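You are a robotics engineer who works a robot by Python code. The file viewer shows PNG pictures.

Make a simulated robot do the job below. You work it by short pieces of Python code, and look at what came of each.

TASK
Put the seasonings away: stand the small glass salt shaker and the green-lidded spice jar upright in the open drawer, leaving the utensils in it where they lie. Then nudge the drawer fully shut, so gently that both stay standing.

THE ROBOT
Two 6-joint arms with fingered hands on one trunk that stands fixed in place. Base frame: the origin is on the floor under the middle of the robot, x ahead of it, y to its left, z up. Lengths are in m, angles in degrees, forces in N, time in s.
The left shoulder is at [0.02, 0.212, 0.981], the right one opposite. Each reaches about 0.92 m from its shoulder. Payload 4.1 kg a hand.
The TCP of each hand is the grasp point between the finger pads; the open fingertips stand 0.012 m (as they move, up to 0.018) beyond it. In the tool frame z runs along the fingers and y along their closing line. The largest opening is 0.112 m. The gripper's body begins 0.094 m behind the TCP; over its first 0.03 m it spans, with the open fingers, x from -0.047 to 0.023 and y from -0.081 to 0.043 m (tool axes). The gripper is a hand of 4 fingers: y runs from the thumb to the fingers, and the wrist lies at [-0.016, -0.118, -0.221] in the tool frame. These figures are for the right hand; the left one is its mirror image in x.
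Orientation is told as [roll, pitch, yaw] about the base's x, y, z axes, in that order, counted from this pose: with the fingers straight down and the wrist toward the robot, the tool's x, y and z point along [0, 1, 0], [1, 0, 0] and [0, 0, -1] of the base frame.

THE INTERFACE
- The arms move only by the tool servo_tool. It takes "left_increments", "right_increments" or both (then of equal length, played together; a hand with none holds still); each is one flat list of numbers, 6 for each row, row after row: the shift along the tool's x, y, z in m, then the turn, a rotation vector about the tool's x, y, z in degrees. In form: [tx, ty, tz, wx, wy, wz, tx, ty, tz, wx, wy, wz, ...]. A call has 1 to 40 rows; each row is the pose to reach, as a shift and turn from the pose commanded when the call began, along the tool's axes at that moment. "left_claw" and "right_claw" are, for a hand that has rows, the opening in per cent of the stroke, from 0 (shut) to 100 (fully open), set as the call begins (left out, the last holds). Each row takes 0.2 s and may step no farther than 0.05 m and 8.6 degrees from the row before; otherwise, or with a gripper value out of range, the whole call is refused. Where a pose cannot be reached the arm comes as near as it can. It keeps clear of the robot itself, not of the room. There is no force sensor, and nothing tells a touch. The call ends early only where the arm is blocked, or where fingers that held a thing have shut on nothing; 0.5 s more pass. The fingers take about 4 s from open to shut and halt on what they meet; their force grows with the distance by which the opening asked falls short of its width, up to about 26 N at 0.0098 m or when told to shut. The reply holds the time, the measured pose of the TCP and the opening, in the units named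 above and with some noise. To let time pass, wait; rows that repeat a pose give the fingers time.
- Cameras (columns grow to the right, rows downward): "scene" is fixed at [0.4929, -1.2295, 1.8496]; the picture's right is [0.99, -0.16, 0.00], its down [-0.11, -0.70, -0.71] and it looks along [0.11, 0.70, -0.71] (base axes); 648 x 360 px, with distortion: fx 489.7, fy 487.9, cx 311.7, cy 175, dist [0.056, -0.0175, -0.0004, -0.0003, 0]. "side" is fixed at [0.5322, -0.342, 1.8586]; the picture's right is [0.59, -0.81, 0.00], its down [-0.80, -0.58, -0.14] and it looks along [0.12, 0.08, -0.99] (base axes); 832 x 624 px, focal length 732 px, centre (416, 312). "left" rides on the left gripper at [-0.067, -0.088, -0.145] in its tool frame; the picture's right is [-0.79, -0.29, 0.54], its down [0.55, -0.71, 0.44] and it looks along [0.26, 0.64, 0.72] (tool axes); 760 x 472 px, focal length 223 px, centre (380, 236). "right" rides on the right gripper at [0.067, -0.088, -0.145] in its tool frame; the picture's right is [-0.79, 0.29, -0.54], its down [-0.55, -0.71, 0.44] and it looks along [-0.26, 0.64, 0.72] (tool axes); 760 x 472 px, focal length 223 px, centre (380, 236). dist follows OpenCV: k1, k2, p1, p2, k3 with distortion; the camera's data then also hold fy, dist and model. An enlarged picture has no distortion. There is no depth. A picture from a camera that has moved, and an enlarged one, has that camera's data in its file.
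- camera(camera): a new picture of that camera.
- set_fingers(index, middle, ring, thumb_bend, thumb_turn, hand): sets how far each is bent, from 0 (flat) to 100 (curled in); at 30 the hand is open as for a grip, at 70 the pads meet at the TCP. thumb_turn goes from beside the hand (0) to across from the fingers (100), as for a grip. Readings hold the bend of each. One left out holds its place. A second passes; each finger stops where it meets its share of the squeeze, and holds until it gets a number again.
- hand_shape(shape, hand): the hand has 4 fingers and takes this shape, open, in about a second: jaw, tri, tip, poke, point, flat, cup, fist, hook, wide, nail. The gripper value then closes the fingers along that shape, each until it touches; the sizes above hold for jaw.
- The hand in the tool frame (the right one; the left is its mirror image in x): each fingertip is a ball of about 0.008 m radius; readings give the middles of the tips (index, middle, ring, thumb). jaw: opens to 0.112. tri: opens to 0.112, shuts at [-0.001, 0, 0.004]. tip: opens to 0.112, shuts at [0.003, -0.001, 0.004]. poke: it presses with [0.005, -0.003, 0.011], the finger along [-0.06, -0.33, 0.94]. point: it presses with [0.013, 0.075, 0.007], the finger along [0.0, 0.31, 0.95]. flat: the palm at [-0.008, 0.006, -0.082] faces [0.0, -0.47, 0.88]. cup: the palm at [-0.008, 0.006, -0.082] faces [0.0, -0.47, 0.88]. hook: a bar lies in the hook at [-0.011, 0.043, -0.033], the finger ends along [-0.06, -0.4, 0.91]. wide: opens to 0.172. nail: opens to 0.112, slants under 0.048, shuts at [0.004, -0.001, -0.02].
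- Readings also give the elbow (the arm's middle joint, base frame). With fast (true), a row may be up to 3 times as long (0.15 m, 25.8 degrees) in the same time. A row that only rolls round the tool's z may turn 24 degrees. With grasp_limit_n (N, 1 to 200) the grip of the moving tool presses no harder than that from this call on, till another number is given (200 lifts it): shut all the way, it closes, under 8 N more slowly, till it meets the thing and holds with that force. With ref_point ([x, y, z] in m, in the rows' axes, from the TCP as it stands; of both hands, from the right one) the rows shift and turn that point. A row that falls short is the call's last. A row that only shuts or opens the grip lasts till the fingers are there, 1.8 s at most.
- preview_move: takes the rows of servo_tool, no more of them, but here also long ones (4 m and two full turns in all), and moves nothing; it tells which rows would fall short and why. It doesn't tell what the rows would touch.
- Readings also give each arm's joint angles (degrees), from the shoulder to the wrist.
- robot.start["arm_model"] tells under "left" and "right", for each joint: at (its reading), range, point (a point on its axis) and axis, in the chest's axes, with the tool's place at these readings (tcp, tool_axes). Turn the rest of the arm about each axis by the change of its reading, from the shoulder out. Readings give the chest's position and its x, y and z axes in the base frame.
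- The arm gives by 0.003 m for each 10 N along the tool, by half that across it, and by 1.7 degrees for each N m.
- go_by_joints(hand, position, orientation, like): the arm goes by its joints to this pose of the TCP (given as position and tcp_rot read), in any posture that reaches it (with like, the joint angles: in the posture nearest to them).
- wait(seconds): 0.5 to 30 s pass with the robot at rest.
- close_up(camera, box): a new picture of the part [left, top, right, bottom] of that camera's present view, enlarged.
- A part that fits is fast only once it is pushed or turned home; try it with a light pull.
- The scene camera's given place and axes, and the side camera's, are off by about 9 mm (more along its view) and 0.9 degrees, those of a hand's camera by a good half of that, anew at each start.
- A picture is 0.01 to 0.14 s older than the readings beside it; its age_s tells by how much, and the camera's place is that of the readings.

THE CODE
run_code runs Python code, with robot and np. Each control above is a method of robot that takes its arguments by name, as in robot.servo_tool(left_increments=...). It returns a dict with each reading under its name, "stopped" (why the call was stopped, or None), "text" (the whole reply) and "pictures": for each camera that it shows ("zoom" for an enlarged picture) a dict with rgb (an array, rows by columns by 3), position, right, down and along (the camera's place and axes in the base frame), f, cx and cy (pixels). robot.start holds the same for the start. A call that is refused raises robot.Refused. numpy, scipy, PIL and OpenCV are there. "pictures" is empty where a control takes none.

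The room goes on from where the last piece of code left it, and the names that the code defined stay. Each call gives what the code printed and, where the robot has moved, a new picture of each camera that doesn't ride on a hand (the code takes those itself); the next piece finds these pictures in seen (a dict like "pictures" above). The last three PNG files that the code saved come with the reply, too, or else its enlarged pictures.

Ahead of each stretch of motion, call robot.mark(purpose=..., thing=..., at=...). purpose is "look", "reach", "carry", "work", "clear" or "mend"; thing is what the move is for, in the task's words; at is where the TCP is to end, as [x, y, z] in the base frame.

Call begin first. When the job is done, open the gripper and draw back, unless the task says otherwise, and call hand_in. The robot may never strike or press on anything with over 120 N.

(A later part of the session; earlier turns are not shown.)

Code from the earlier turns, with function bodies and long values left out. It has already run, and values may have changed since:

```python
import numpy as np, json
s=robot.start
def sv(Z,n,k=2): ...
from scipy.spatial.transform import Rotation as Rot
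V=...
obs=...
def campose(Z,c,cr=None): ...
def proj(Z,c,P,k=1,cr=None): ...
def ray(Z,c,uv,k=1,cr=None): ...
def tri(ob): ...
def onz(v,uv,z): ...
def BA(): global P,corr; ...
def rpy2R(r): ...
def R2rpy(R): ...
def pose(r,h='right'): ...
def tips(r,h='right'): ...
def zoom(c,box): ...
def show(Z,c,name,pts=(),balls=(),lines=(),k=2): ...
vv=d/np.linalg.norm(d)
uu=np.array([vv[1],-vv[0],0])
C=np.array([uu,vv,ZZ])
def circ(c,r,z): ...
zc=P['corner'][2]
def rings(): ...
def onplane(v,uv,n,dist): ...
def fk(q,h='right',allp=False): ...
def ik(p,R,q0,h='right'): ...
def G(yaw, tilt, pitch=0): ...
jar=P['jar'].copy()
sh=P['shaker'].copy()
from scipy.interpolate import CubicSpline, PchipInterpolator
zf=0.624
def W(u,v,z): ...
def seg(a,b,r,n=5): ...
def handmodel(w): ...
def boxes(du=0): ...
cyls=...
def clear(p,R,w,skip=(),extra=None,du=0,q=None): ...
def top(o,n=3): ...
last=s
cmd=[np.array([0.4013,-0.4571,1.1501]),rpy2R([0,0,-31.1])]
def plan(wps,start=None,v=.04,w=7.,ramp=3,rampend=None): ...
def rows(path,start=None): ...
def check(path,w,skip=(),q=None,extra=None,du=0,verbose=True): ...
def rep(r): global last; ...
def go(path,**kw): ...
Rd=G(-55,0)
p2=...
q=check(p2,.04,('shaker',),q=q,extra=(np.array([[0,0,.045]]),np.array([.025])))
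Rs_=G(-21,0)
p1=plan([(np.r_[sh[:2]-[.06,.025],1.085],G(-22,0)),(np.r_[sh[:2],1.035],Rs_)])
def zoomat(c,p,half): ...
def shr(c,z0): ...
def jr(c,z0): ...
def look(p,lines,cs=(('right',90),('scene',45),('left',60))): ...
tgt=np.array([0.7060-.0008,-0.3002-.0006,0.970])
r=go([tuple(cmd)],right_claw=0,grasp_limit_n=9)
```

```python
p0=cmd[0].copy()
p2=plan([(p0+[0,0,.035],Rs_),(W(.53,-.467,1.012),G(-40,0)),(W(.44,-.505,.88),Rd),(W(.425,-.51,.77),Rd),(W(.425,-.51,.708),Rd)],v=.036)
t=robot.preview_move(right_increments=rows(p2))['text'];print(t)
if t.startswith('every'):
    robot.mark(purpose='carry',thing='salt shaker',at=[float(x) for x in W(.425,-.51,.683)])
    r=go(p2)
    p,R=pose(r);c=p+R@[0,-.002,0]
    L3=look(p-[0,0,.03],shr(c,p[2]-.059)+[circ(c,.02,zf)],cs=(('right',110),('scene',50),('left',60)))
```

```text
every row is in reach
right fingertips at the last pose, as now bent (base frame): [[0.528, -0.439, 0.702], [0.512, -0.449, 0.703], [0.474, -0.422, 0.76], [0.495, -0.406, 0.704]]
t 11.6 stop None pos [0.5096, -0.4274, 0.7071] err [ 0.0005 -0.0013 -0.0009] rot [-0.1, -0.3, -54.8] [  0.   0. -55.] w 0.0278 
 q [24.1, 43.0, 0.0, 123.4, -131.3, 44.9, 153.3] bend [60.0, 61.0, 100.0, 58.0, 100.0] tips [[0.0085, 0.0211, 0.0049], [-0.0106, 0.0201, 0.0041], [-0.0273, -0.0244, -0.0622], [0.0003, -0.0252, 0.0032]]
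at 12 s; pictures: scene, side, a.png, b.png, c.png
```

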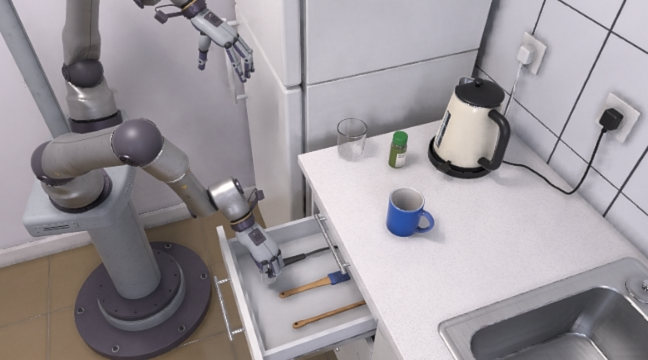

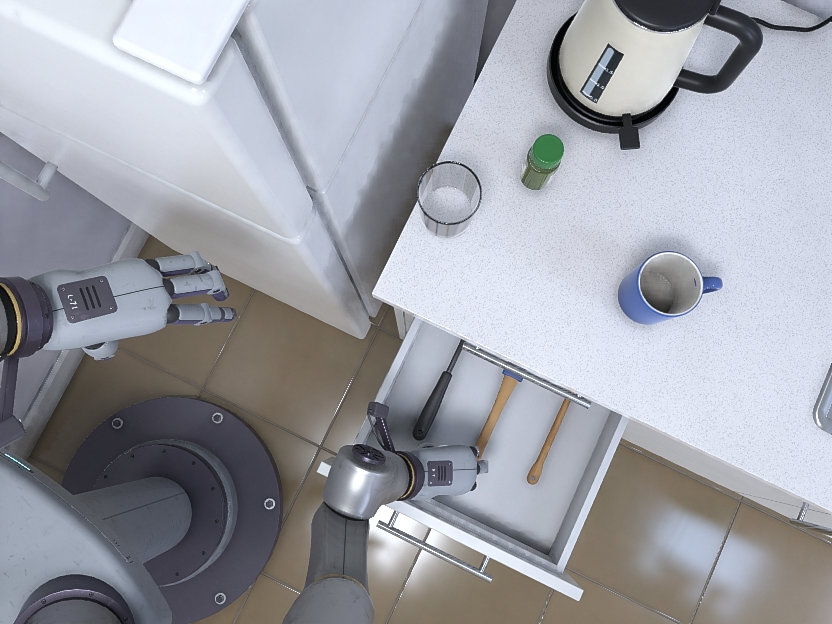

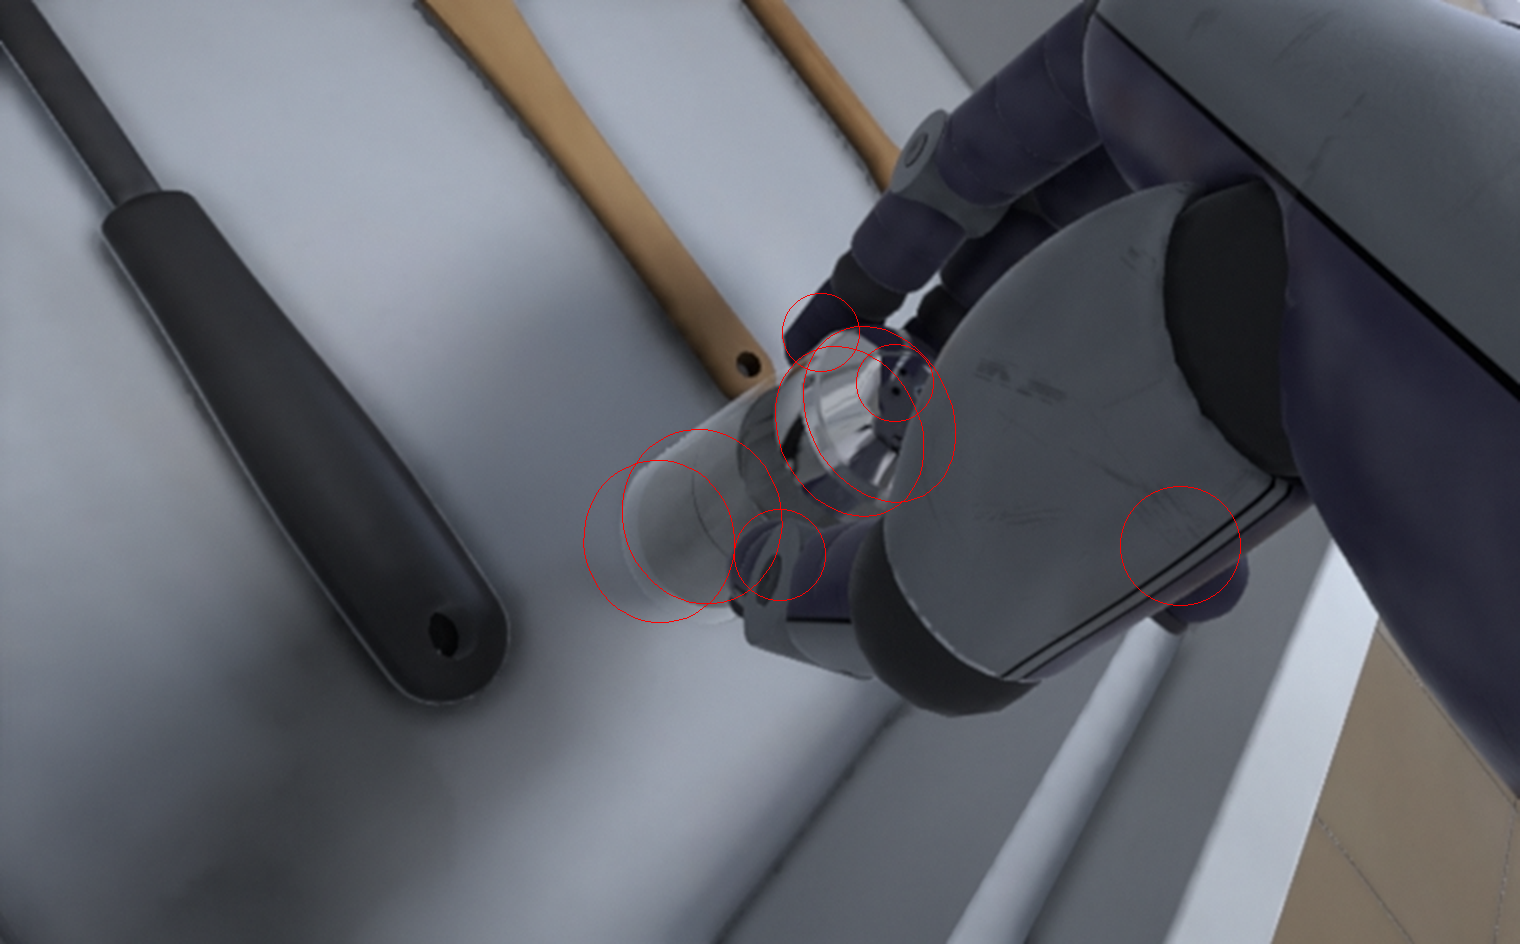

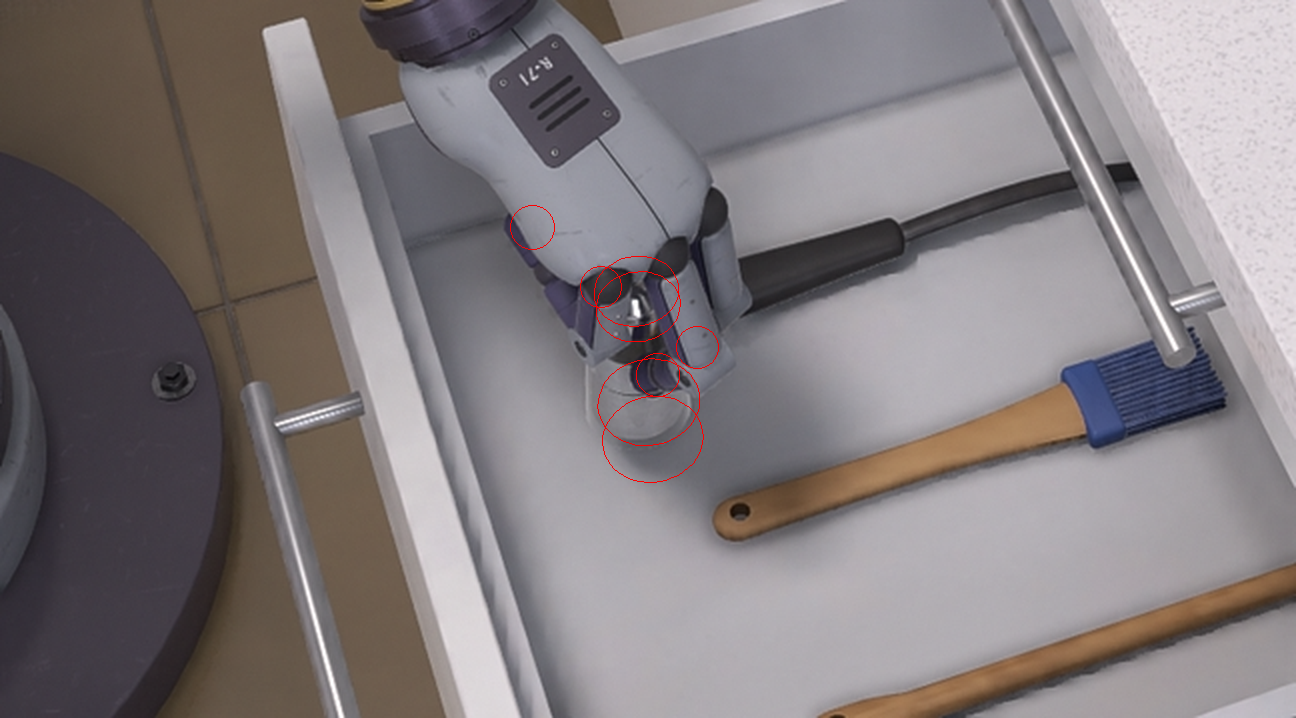

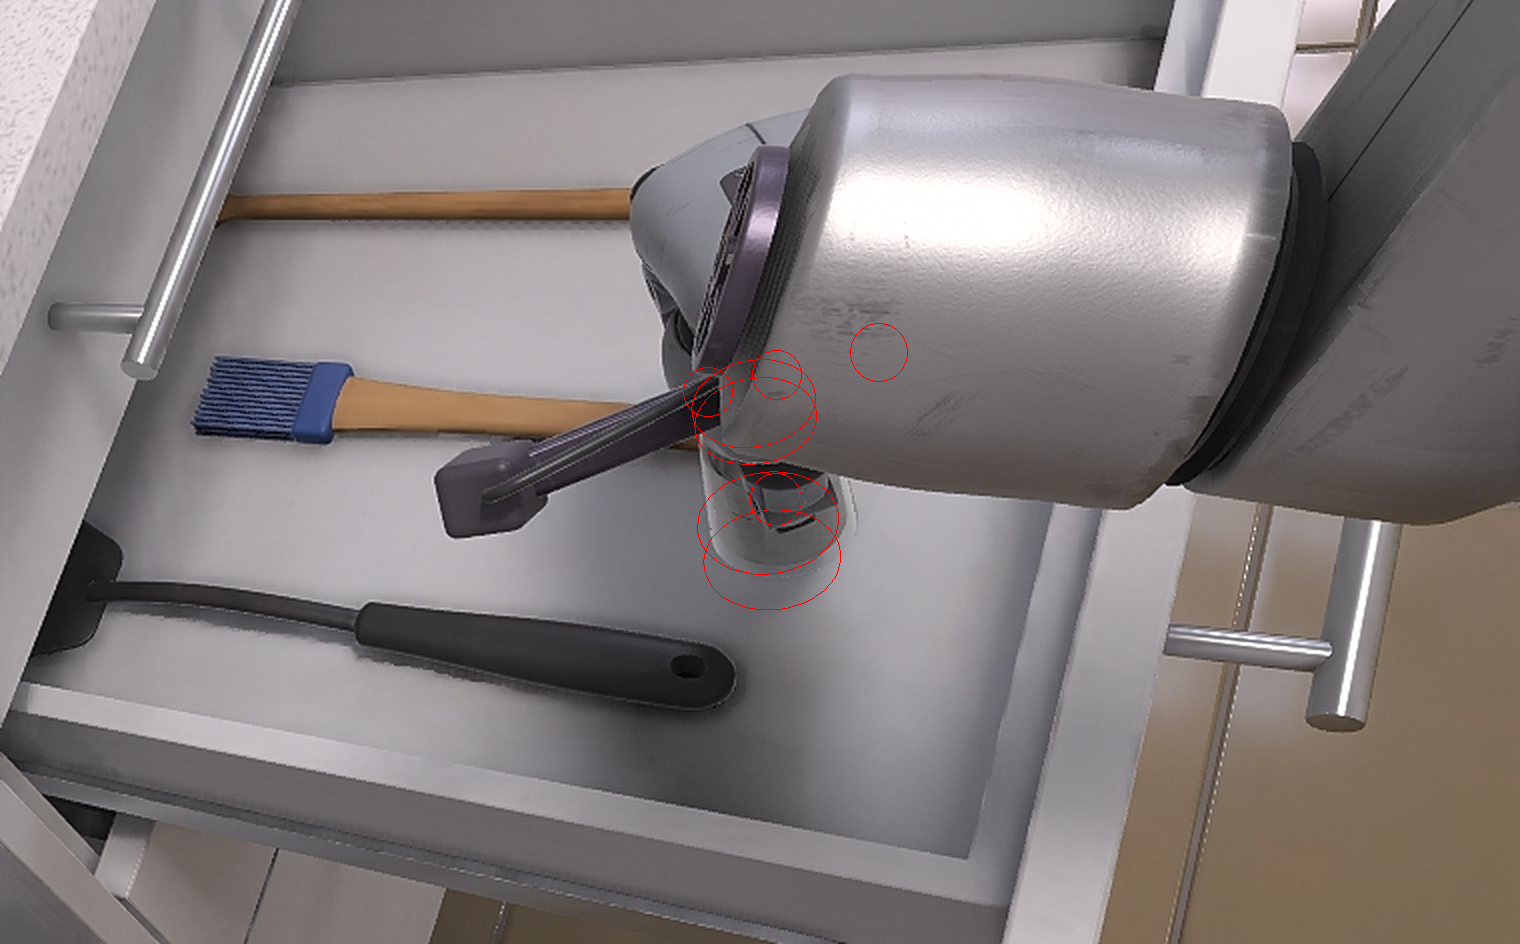

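```python
V[14]=(L3['right'],'right',2);V[15]=(L3['scene'],'scene',2);V[16]=(L3['left'],'left',2)
print(C@tri({**obs['spat'],14:(446,636)}),C@tri({**obs['brush'],14:(749,363)}))
print(proj(L3['right'],'right',P['spat'],2),proj(L3['right'],'right',P['brush'],2))
for uv in ((900,712),(720,940),(1130,622),(947,940),(1325,600),(1168,940)): print(C@onplane(14,uv,uu,.349),C@onz(14,uv,.624),C@onz(14,uv,.701))
for uv in ((300,83),(700,60),(1140,38)): print(C@onplane(16,uv,vv,-.7332))
for uv in ((410,246),(800,137),(1070,58)): print(C@onplane(15,uv,vv,-.3835))
Zr=robot.camera(camera='right')['pictures']['right']
rect=lambda z:[W(.349,-.3835,z),W(.70,-.3835,z),W(.70,-.7332,z),W(.349,-.7332,z),W(.349,-.3835,z)]
show(Zr,'right','a.png',lines=[rect(zf),rect(.701),[W(.617,-.342,.739),W(.617,-.773,.739)]])
Zq=zoom('right',[60,0,460,200]);show(Zq,'right','b.png',lines=[rect(zf)])
```

```text
[ 0.4369 -0.4573  0.6366] [ 0.4458 -0.5578  0.6314]
[466.7413 632.0681] [756.8273 364.5962]
[ 0.349  -0.5336  0.6253] [ 0.3485 -0.5343  0.624 ] [ 0.3795 -0.4907  0.701 ]
[ 0.349  -0.4669  0.6226] [ 0.3496 -0.4665  0.624 ] [ 0.3802 -0.4454  0.701 ]
[ 0.349  -0.5515  0.6981] [ 0.3054 -0.6213  0.624 ] [ 0.3507 -0.5489  0.701 ]
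[ 0.349  -0.4736  0.6994] [ 0.3043 -0.5077  0.624 ] [ 0.3499 -0.4729  0.701 ]
[ 0.349  -0.5454  0.7491] [ 0.2404 -0.7119  0.624 ] [ 0.3072 -0.6094  0.701 ]
[ 0.349  -0.4777  0.7453] [ 0.2474 -0.5595  0.624 ] [ 0.3119 -0.5075  0.701 ]
[ 0.6588 -0.7332  0.622 ]
[ 0.4959 -0.7332  0.6234]
[ 0.3597 -0.7332  0.6229]
[ 0.3561 -0.3835  0.6224]
[ 0.5278 -0.3835  0.6194]
[ 0.6526 -0.3835  0.6197]
at 12 s; pictures: a.png, b.png
```

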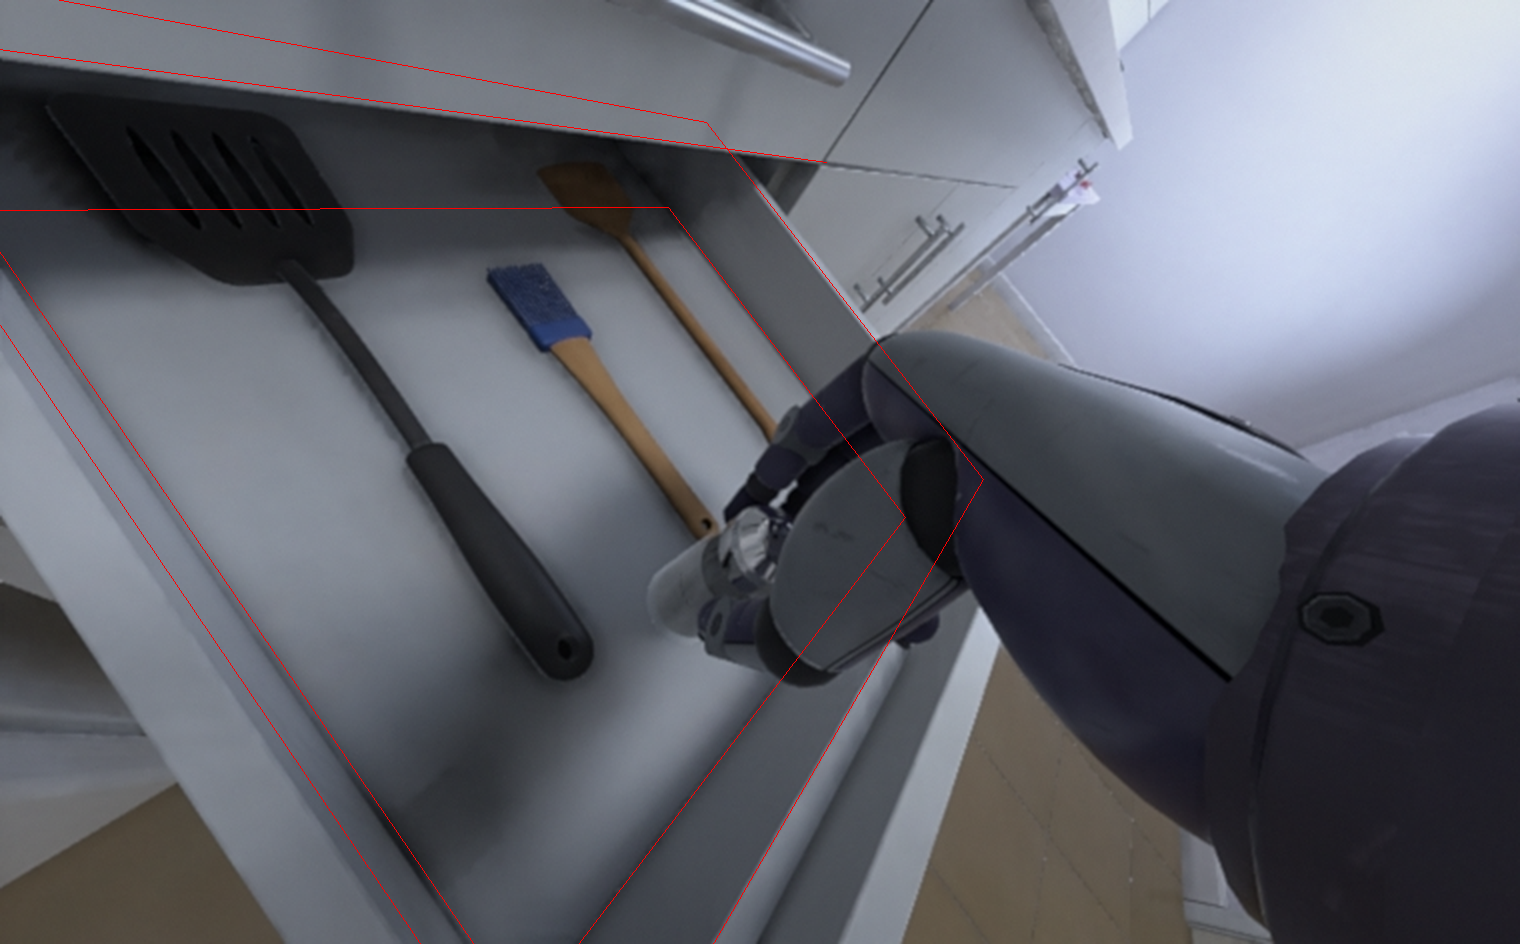

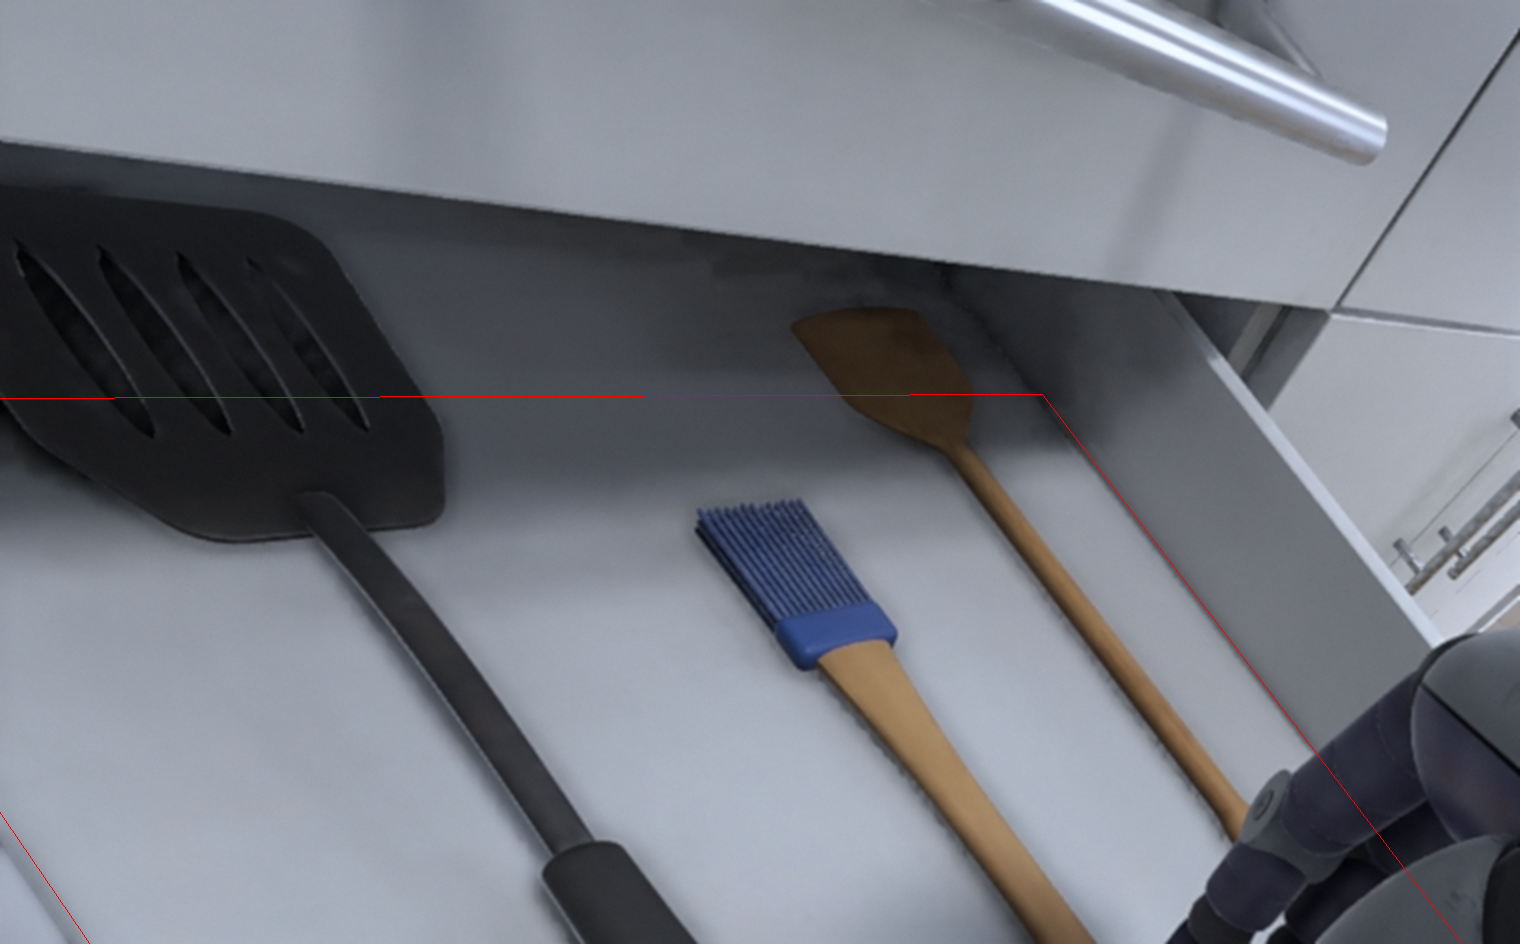

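```python
zf=.6235
Rd2=Rot.from_rotvec(-vv*np.radians(1.8)).as_matrix()@Rd
r=go(plan([(W(.425,-.51,.6825),Rd2)],v=.008,ramp=2,rampend=3))
p,R=pose(r);c=p+R@[0,-.002,0]
L4=look(p-[0,0,.03],shr(c,zf),cs=(('right',110),('scene',30)))
```

```text
t 13.2 stop None pos [0.5101, -0.4254, 0.6811] err [ 0.001   0.0007 -0.0014] rot [1.7, -0.5, -55.2] [  1.6  -0.8 -55. ] w 0.028 
 q [26.3, 46.4, 0.0, 122.6, -137.2, 46.4, 159.1] bend [60.0, 61.0, 100.0, 58.0, 100.0] tips [[0.0084, 0.02, 0.0058], [-0.0106, 0.0201, 0.0041], [-0.0263, -0.0237, -0.0626], [-0.0008, -0.0259, 0.0031]]
at 13 s; pictures: scene, side, a.png, b.png
```

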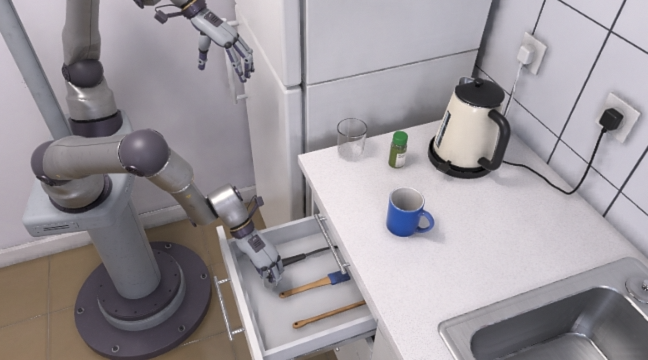

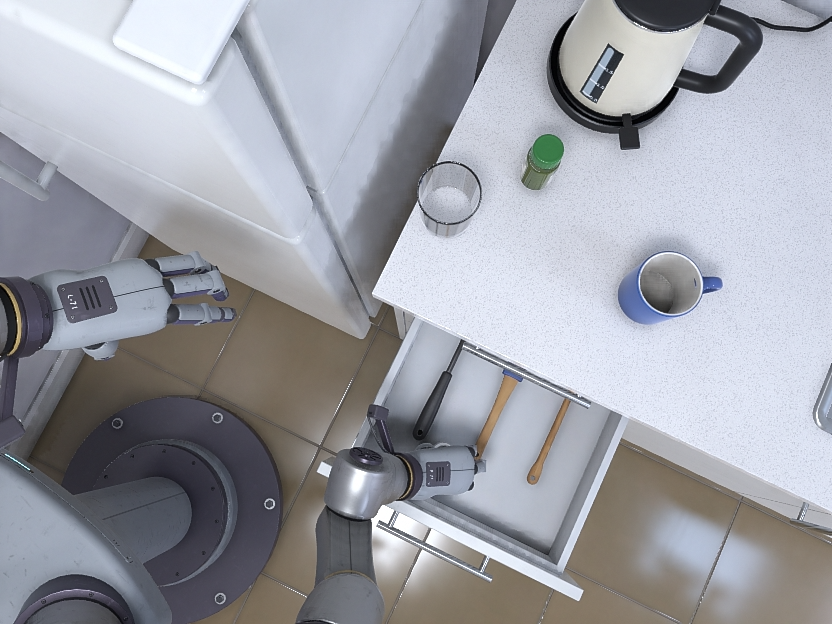

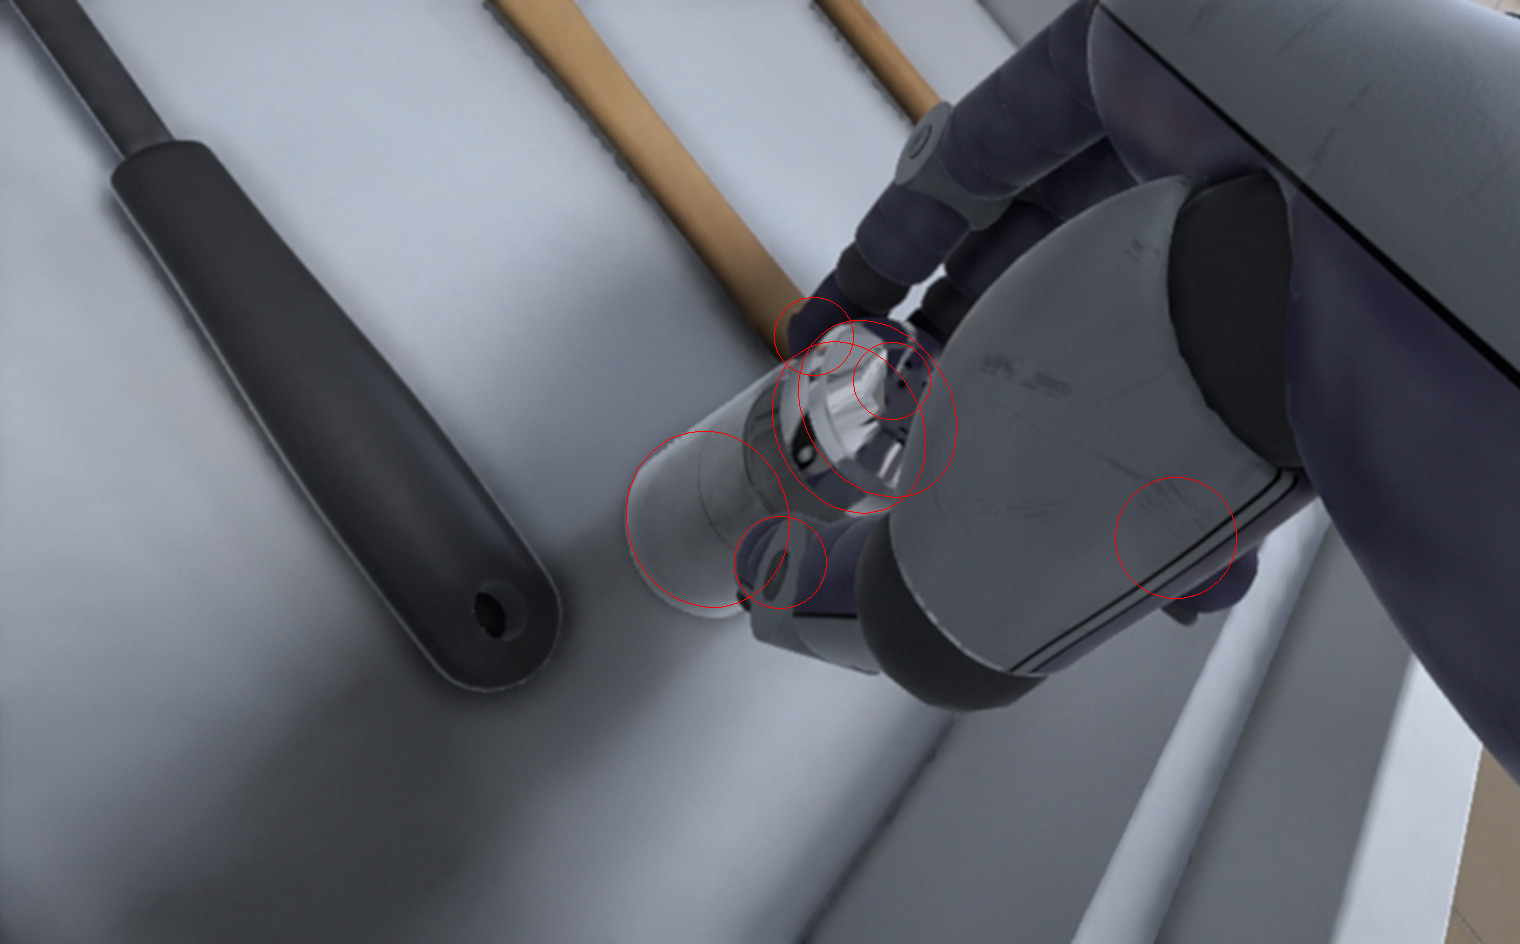

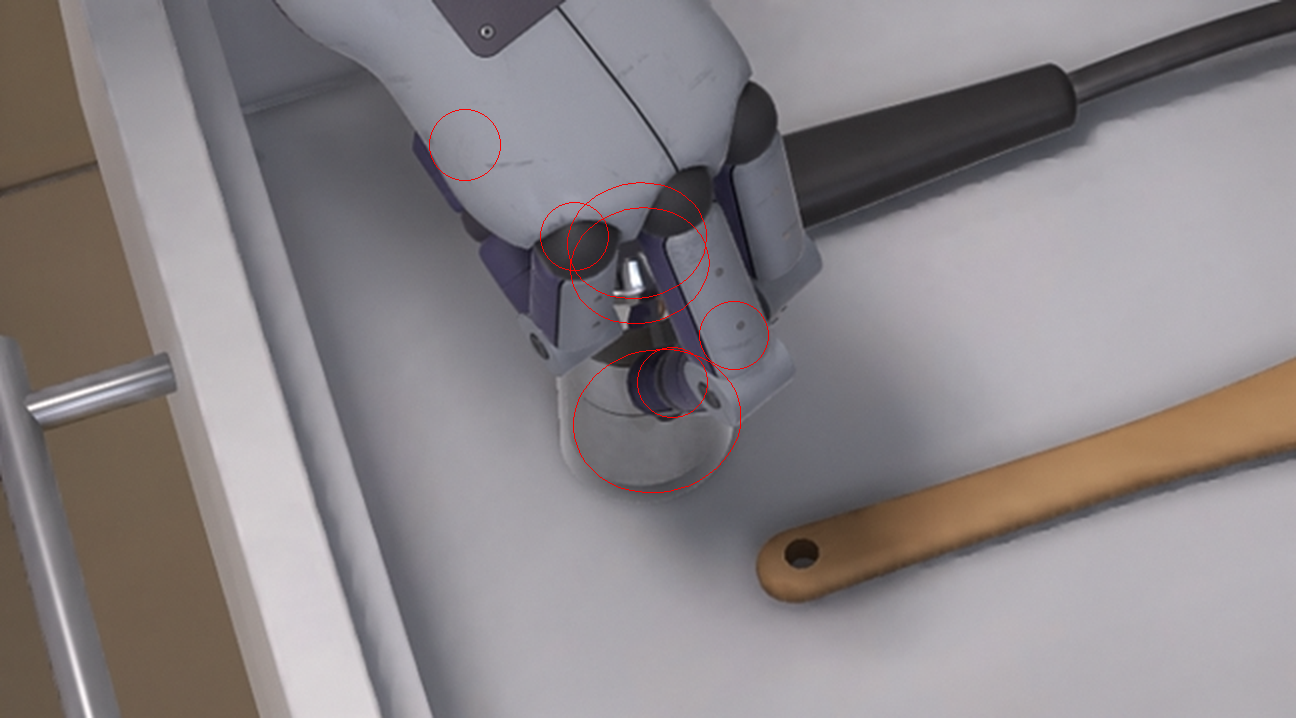

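```python
sh2=c.copy();cyls['shaker']=(C@sh2,.02,zf,zf+.088)
gp=np.array([-.001,0,.004])
for tilt,yaw in ((53,-58),(55,-55),(55,-60),(57,-55),(53,-64)):
    Rj=G(yaw,tilt);pj=np.r_[jar[:2],zc+.0895]-Rj@gp
    print(tilt,yaw,np.round(ik(pj,Rj,[0,55,0,50,-60,25,110])[0]),np.round(ik(pj-.04*Rj[:,2]+[0,0,.015],Rj,[0,55,0,50,-60,25,110])[0]),np.round(ik(pj+[-.004,0,.03],Rj,[0,55,0,50,-60,25,110])[0]))
Rj=G(-58,53);pj=np.r_[jar[:2],zc+.0895]-Rj@gp
pre=pj-.04*Rj[:,2]+[0,0,.015]
print(C@pj,C@pre)
p3=plan([(W(.425,-.51,.76),Rd),(W(.47,-.51,.95),G(-42,8)),(W(.60,-.50,1.06),G(-42,27)),(W(.72,-.485,1.07),G(-52,45)),(pre,Rj)],v=.042,w=7.5)
q=check(p3,.07)
print(robot.preview_move(right_increments=rows(p3+plan([(pj,Rj)],start=p3[-1],v=.02)))['text'])
```

```text
53 -58 [ -0.  63.   0.  40. -61.  22. 112.] [  1.  53.   0.  54. -68.  20. 120.] [ -2.  64.   0.  32. -49.  28.  99.]
55 -55 [  1.  62.   0.  43. -59.  17. 109.] [  2.  53.   0.  55. -66.  15. 117.] [ -1.  62.   0.  35. -46.  23.  96.]
55 -60 [  1.  60.   0.  49. -79.  19. 133.] [  2.  51.   0.  60. -86.  18. 139.] [ -1.  59.   0.  44. -68.  23. 121.]
57 -55 [  3.  60.   0.  49. -76.  12. 127.] [  4.  51.   0.  60. -84.  11. 135.] [  0.  59.   0.  44. -57.  17. 109.]
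53 -64 [ -1.  62.   0.  44. -75.  26. 129.] [ -0.  52.   0.  57. -82.  25. 137.] [ -3.  62.   0.  39. -66.  30. 119.]
[ 0.8166 -0.4458  1.0038] [ 0.787  -0.4576  1.0429]
[ 0.425 -0.51   0.692] [  26.   45.    0.  123. -136.   46.  158.] 0.0 [('shaker', 0.007), ('floor', 0.032)]
[ 0.425 -0.51   0.714] [  24.   42.    0.  124. -131.   45.  154.] 0.0 [('shaker', 0.01), ('front', 0.044)]
[ 0.425 -0.51   0.75 ] [  21.   37.    0.  125. -124.   43.  148.] 0.0 [('shaker', 0.026), ('fw', 0.06)]
[ 0.426 -0.51   0.79 ] [  19.   32.    0.  125. -118.   41.  141.] 0.0 [('shaker', 0.062), ('front', 0.077)]
[ 0.432 -0.51   0.829] [  17.   27.    0.  125. -113.   37.  133.] 0.0 [('shaker', 0.1), ('counter', 0.101)]
[ 0.441 -0.51   0.868] [  16.   23.    0.  123. -107.   33.  124.] 0.0 [('counter', 0.089), ('thandle', 0.102)]
[ 0.452 -0.51   0.905] [ 14.  20.   0. 120. -98.  29. 113.] 0.0 [('counter', 0.081), ('thandle', 0.113)]
[ 0.467 -0.51   0.942] [ 12.  18.   0. 115. -85.  28. 100.] 0.0 [('counter', 0.072), ('cab', 0.115)]
[ 0.486 -0.509  0.977] [  9.  18.   0. 108. -72.  29.  89.] 0.0 [('counter', 0.074), ('cab', 0.116)]
[ 0.512 -0.508  1.007] [  6.  19.   0. 100. -60.  30.  80.] 0.0 [('counter', 0.087), ('cab', 0.122)]
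[ 0.542 -0.505  1.033] [  4.  22.   0.  91. -50.  32.  72.] 0.0 [('counter', 0.103), ('cab', 0.133)]
[ 0.576 -0.502  1.053] [  3.  25.   0.  82. -42.  33.  66.] 0.0 [('mug', 0.119), ('counter', 0.121)]
[ 0.614 -0.499  1.062] [  3.  30.   0.  73. -36.  32.  64.] 0.0 [('mug', 0.099), ('glass', 0.125)]
[ 0.653 -0.495  1.067] [  3.  34.   0.  67. -35.  30.  69.] 0.0 [('mug', 0.083), ('glass', 0.096)]
[ 0.692 -0.49   1.069] [  2.  39.   0.  62. -39.  27.  78.] 0.0 [('glass', 0.075), ('mug', 0.077)]
[ 0.731 -0.482  1.069] [  1.  44.   0.  57. -45.  25.  89.] 0.0 [('glass', 0.063), ('mug', 0.076)]
[ 0.762 -0.47   1.058] [  1.  49.   0.  55. -56.  22. 104.] 0.0 [('glass', 0.05), ('jar', 0.052)]
[ 0.78  -0.461  1.047] [  1.  52.   0.  54. -65.  20. 115.] 0.0 [('jar', 0.034), ('glass', 0.043)]
[ 0.787 -0.458  1.043] [  1.  53.   0.  54. -68.  20. 120.] 0.0 [('jar', 0.028), ('glass', 0.042)]
worst [('shaker', 0.007), ('jar', 0.028), ('floor', 0.032), ('fw', 0.034)]
every row is in reach
right fingertips at the last pose, as now bent (base frame): [[0.902, -0.305, 1.006], [0.891, -0.312, 0.992], [0.814, -0.308, 1.019], [0.872, -0.271, 1.001]]
at 13 s; pictures: scene, side
```

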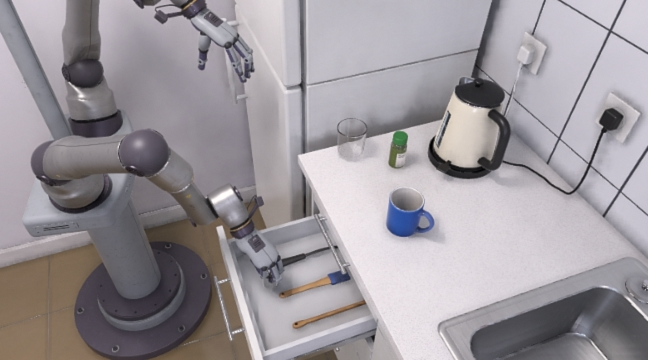

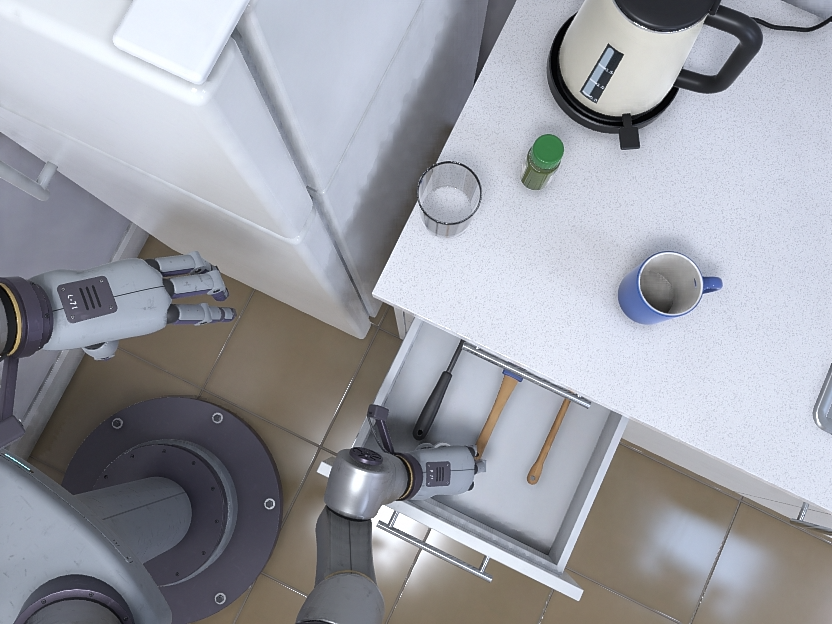

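```python
robot.mark(purpose='clear',thing='salt shaker',at=[float(x) for x in cmd[0]])
r=go([tuple(cmd)],right_claw=62)
if r['right_gripper_width']>.062:
    robot.mark(purpose='reach',thing='green-lidded spice jar',at=[float(x) for x in pj])
    r=go(p3)
    L5=look(np.r_[jar[:2],.995],jr(jar,zc),cs=(('right',100),('scene',45),('side',90)))
```

```text
t 14.7 stop None pos [0.5102, -0.4254, 0.6811] err [ 0.0011  0.0007 -0.0014] rot [1.7, -0.5, -55.2] [  1.6  -0.8 -55. ] w 0.0698 
 q [26.3, 46.4, 0.0, 122.6, -137.2, 46.4, 159.1] bend [45.0, 45.0, 94.0, 45.0, 99.0] tips [[0.0101, 0.043, 0.004], [-0.0114, 0.0421, 0.0044], [-0.0267, -0.0219, -0.0455], [-0.0001, -0.0437, 0.0035]]
t 19.2 stop None pos [0.857, -0.3102, 1.0415] err [ 0.0011 -0.0002 -0.0014] rot [53.1, -0.1, -58.0] [ 53.   0. -58.] w 0.0699 
 q [0.6, 53.4, 0.0, 53.3, -68.0, 19.9, 119.1] bend [45.0, 45.0, 94.0, 45.0, 99.0] tips [[0.0101, 0.043, 0.004], [-0.0114, 0.0421, 0.0044], [-0.0272, -0.0208, -0.0456], [-0.0001, -0.0437, 0.0035]]
at 19 s; pictures: scene, side, a.png, b.png, c.png
```

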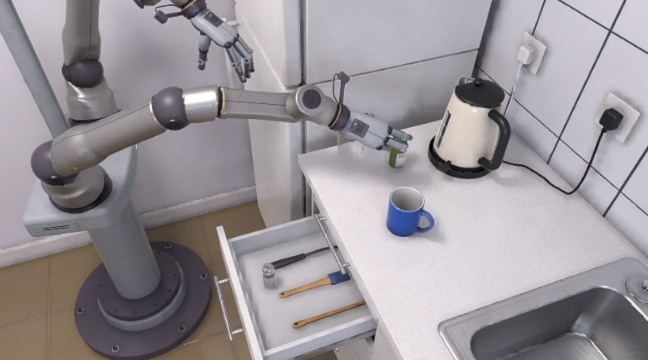

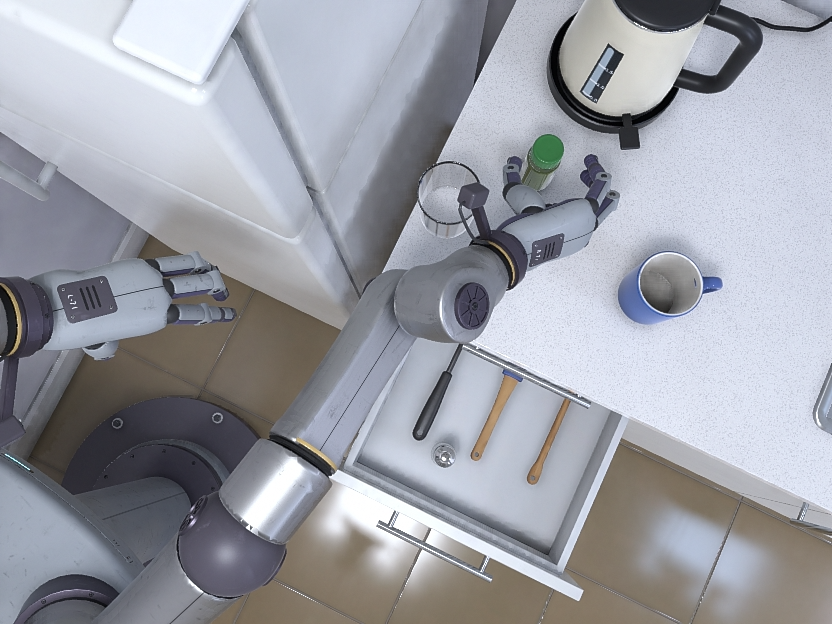

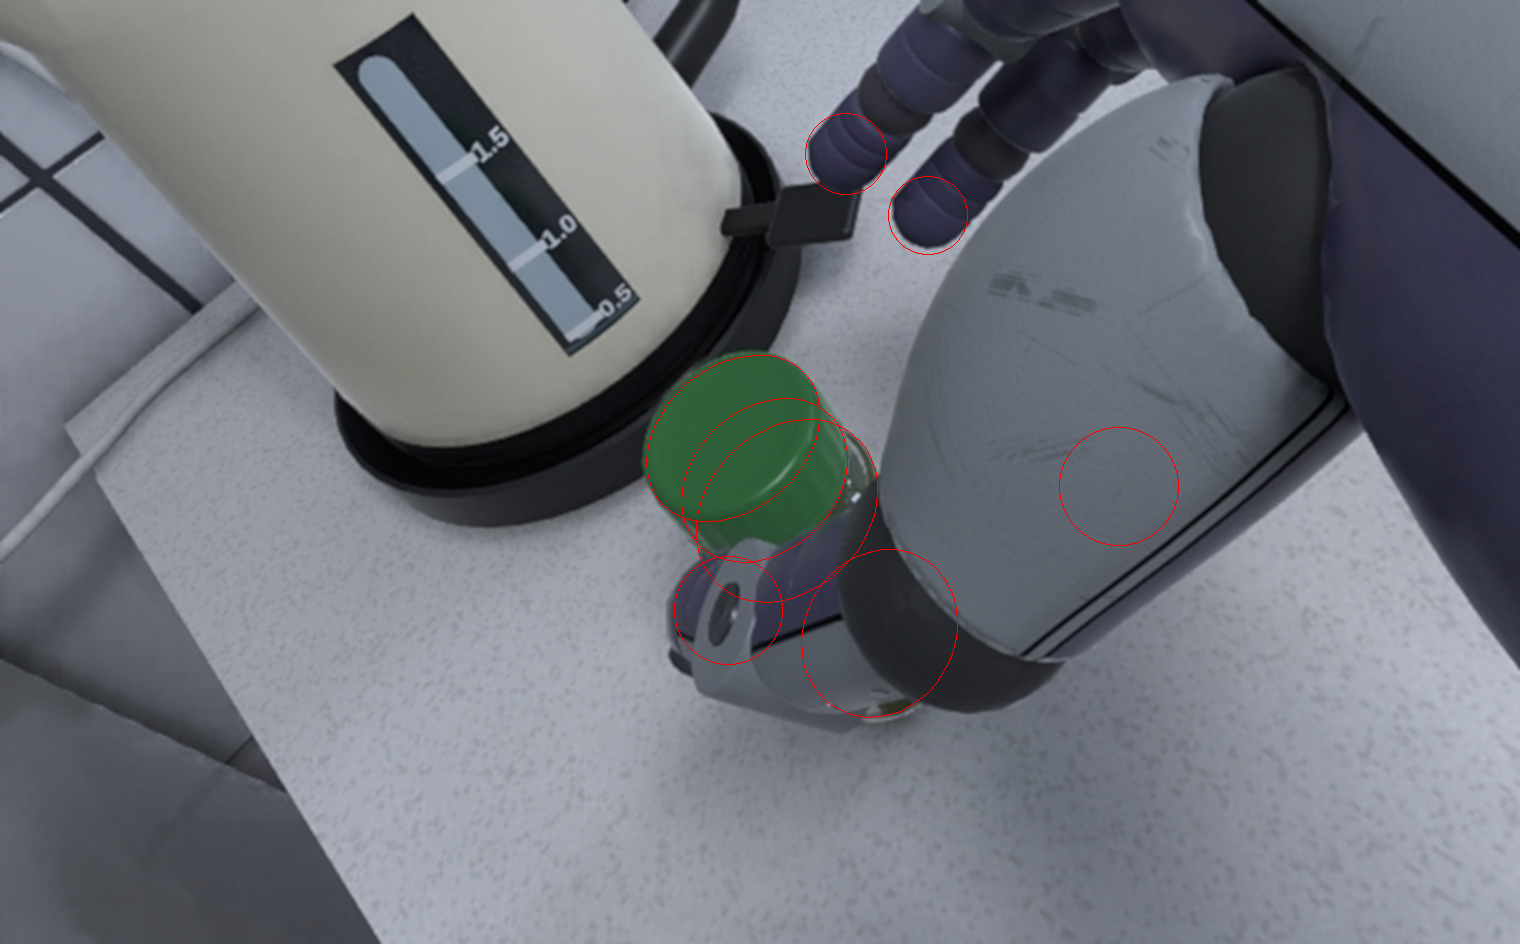

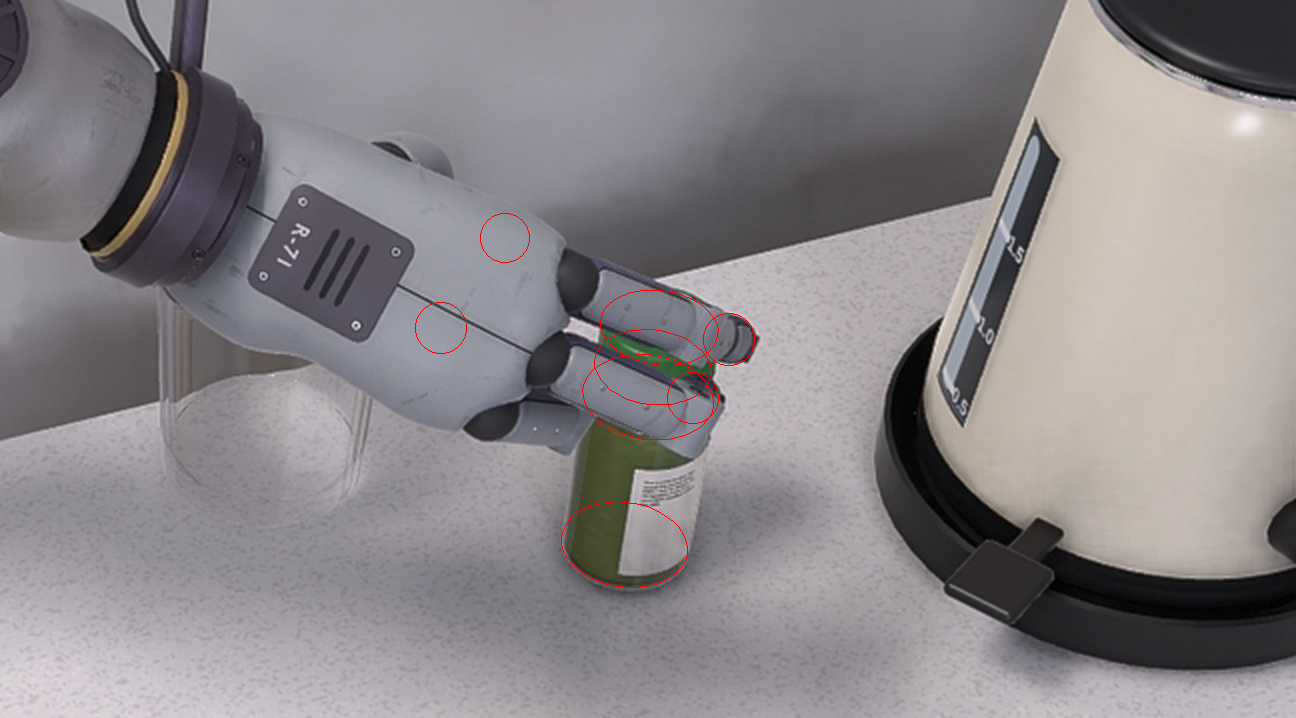

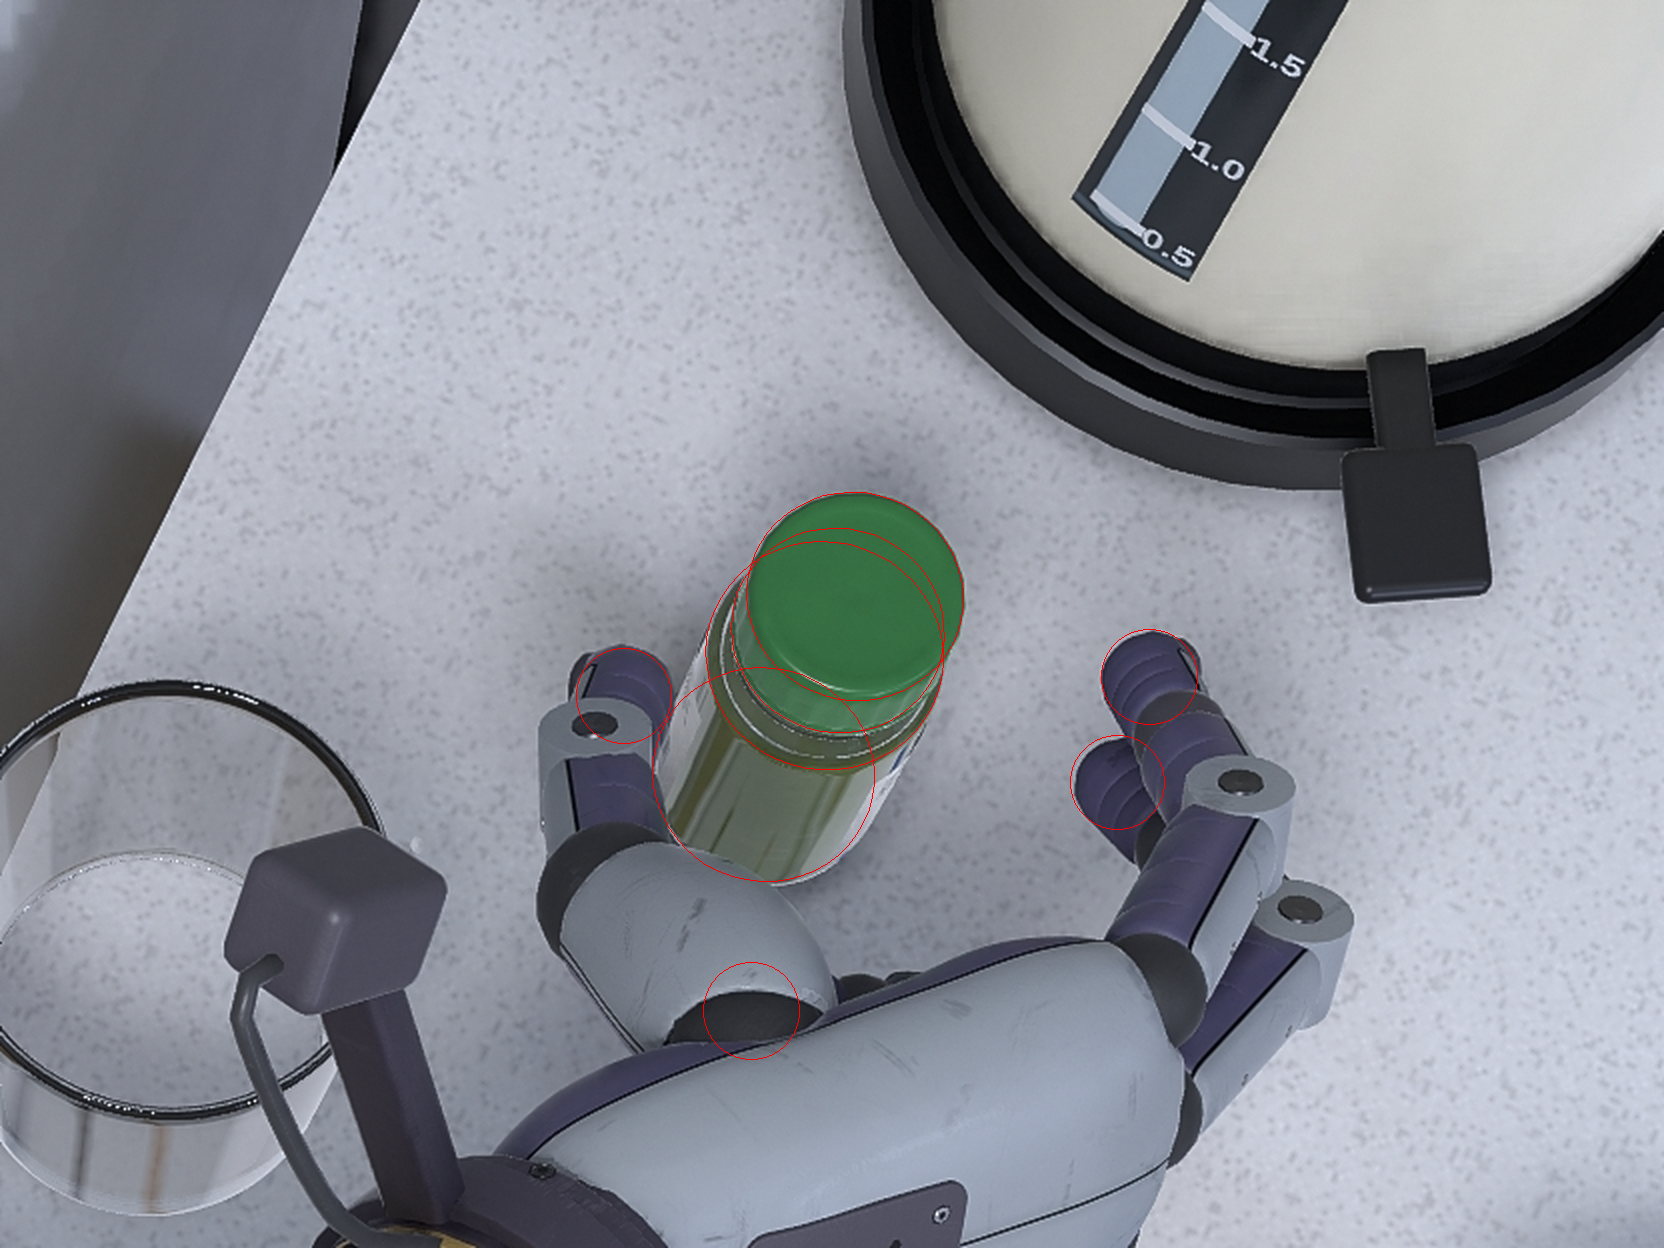

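```python
r=go(plan([(pj+Rj[:,1]*.001,Rj)],v=.02,ramp=2))
print(tips(r)-np.r_[jar[:2],zc])
L6=look(np.r_[jar[:2],.995],jr(jar,zc),cs=(('right',100),('scene',45),('side',70)))
```

```text
t 20.7 stop None pos [0.8843, -0.294, 1.0037] err [ 0.0007 -0.0001 -0.0001] rot [53.1, -0.1, -58.0] [ 53.   0. -58.] w 0.0699 
 q [-0.3, 63.1, 0.0, 40.1, -60.5, 22.2, 111.3] bend [45.0, 45.0, 94.0, 45.0, 99.0] tips [[0.0101, 0.043, 0.004], [-0.0114, 0.0421, 0.0044], [-0.0272, -0.0208, -0.0456], [-0.0001, -0.0437, 0.0035]]
[[ 0.0297 -0.0339  0.0983]
 [ 0.0186 -0.0398  0.0809]
 [-0.0567 -0.0127  0.0982]
 [-0.0218  0.0362  0.0903]]
at 21 s; pictures: scene, side, a.png, b.png, c.png
```

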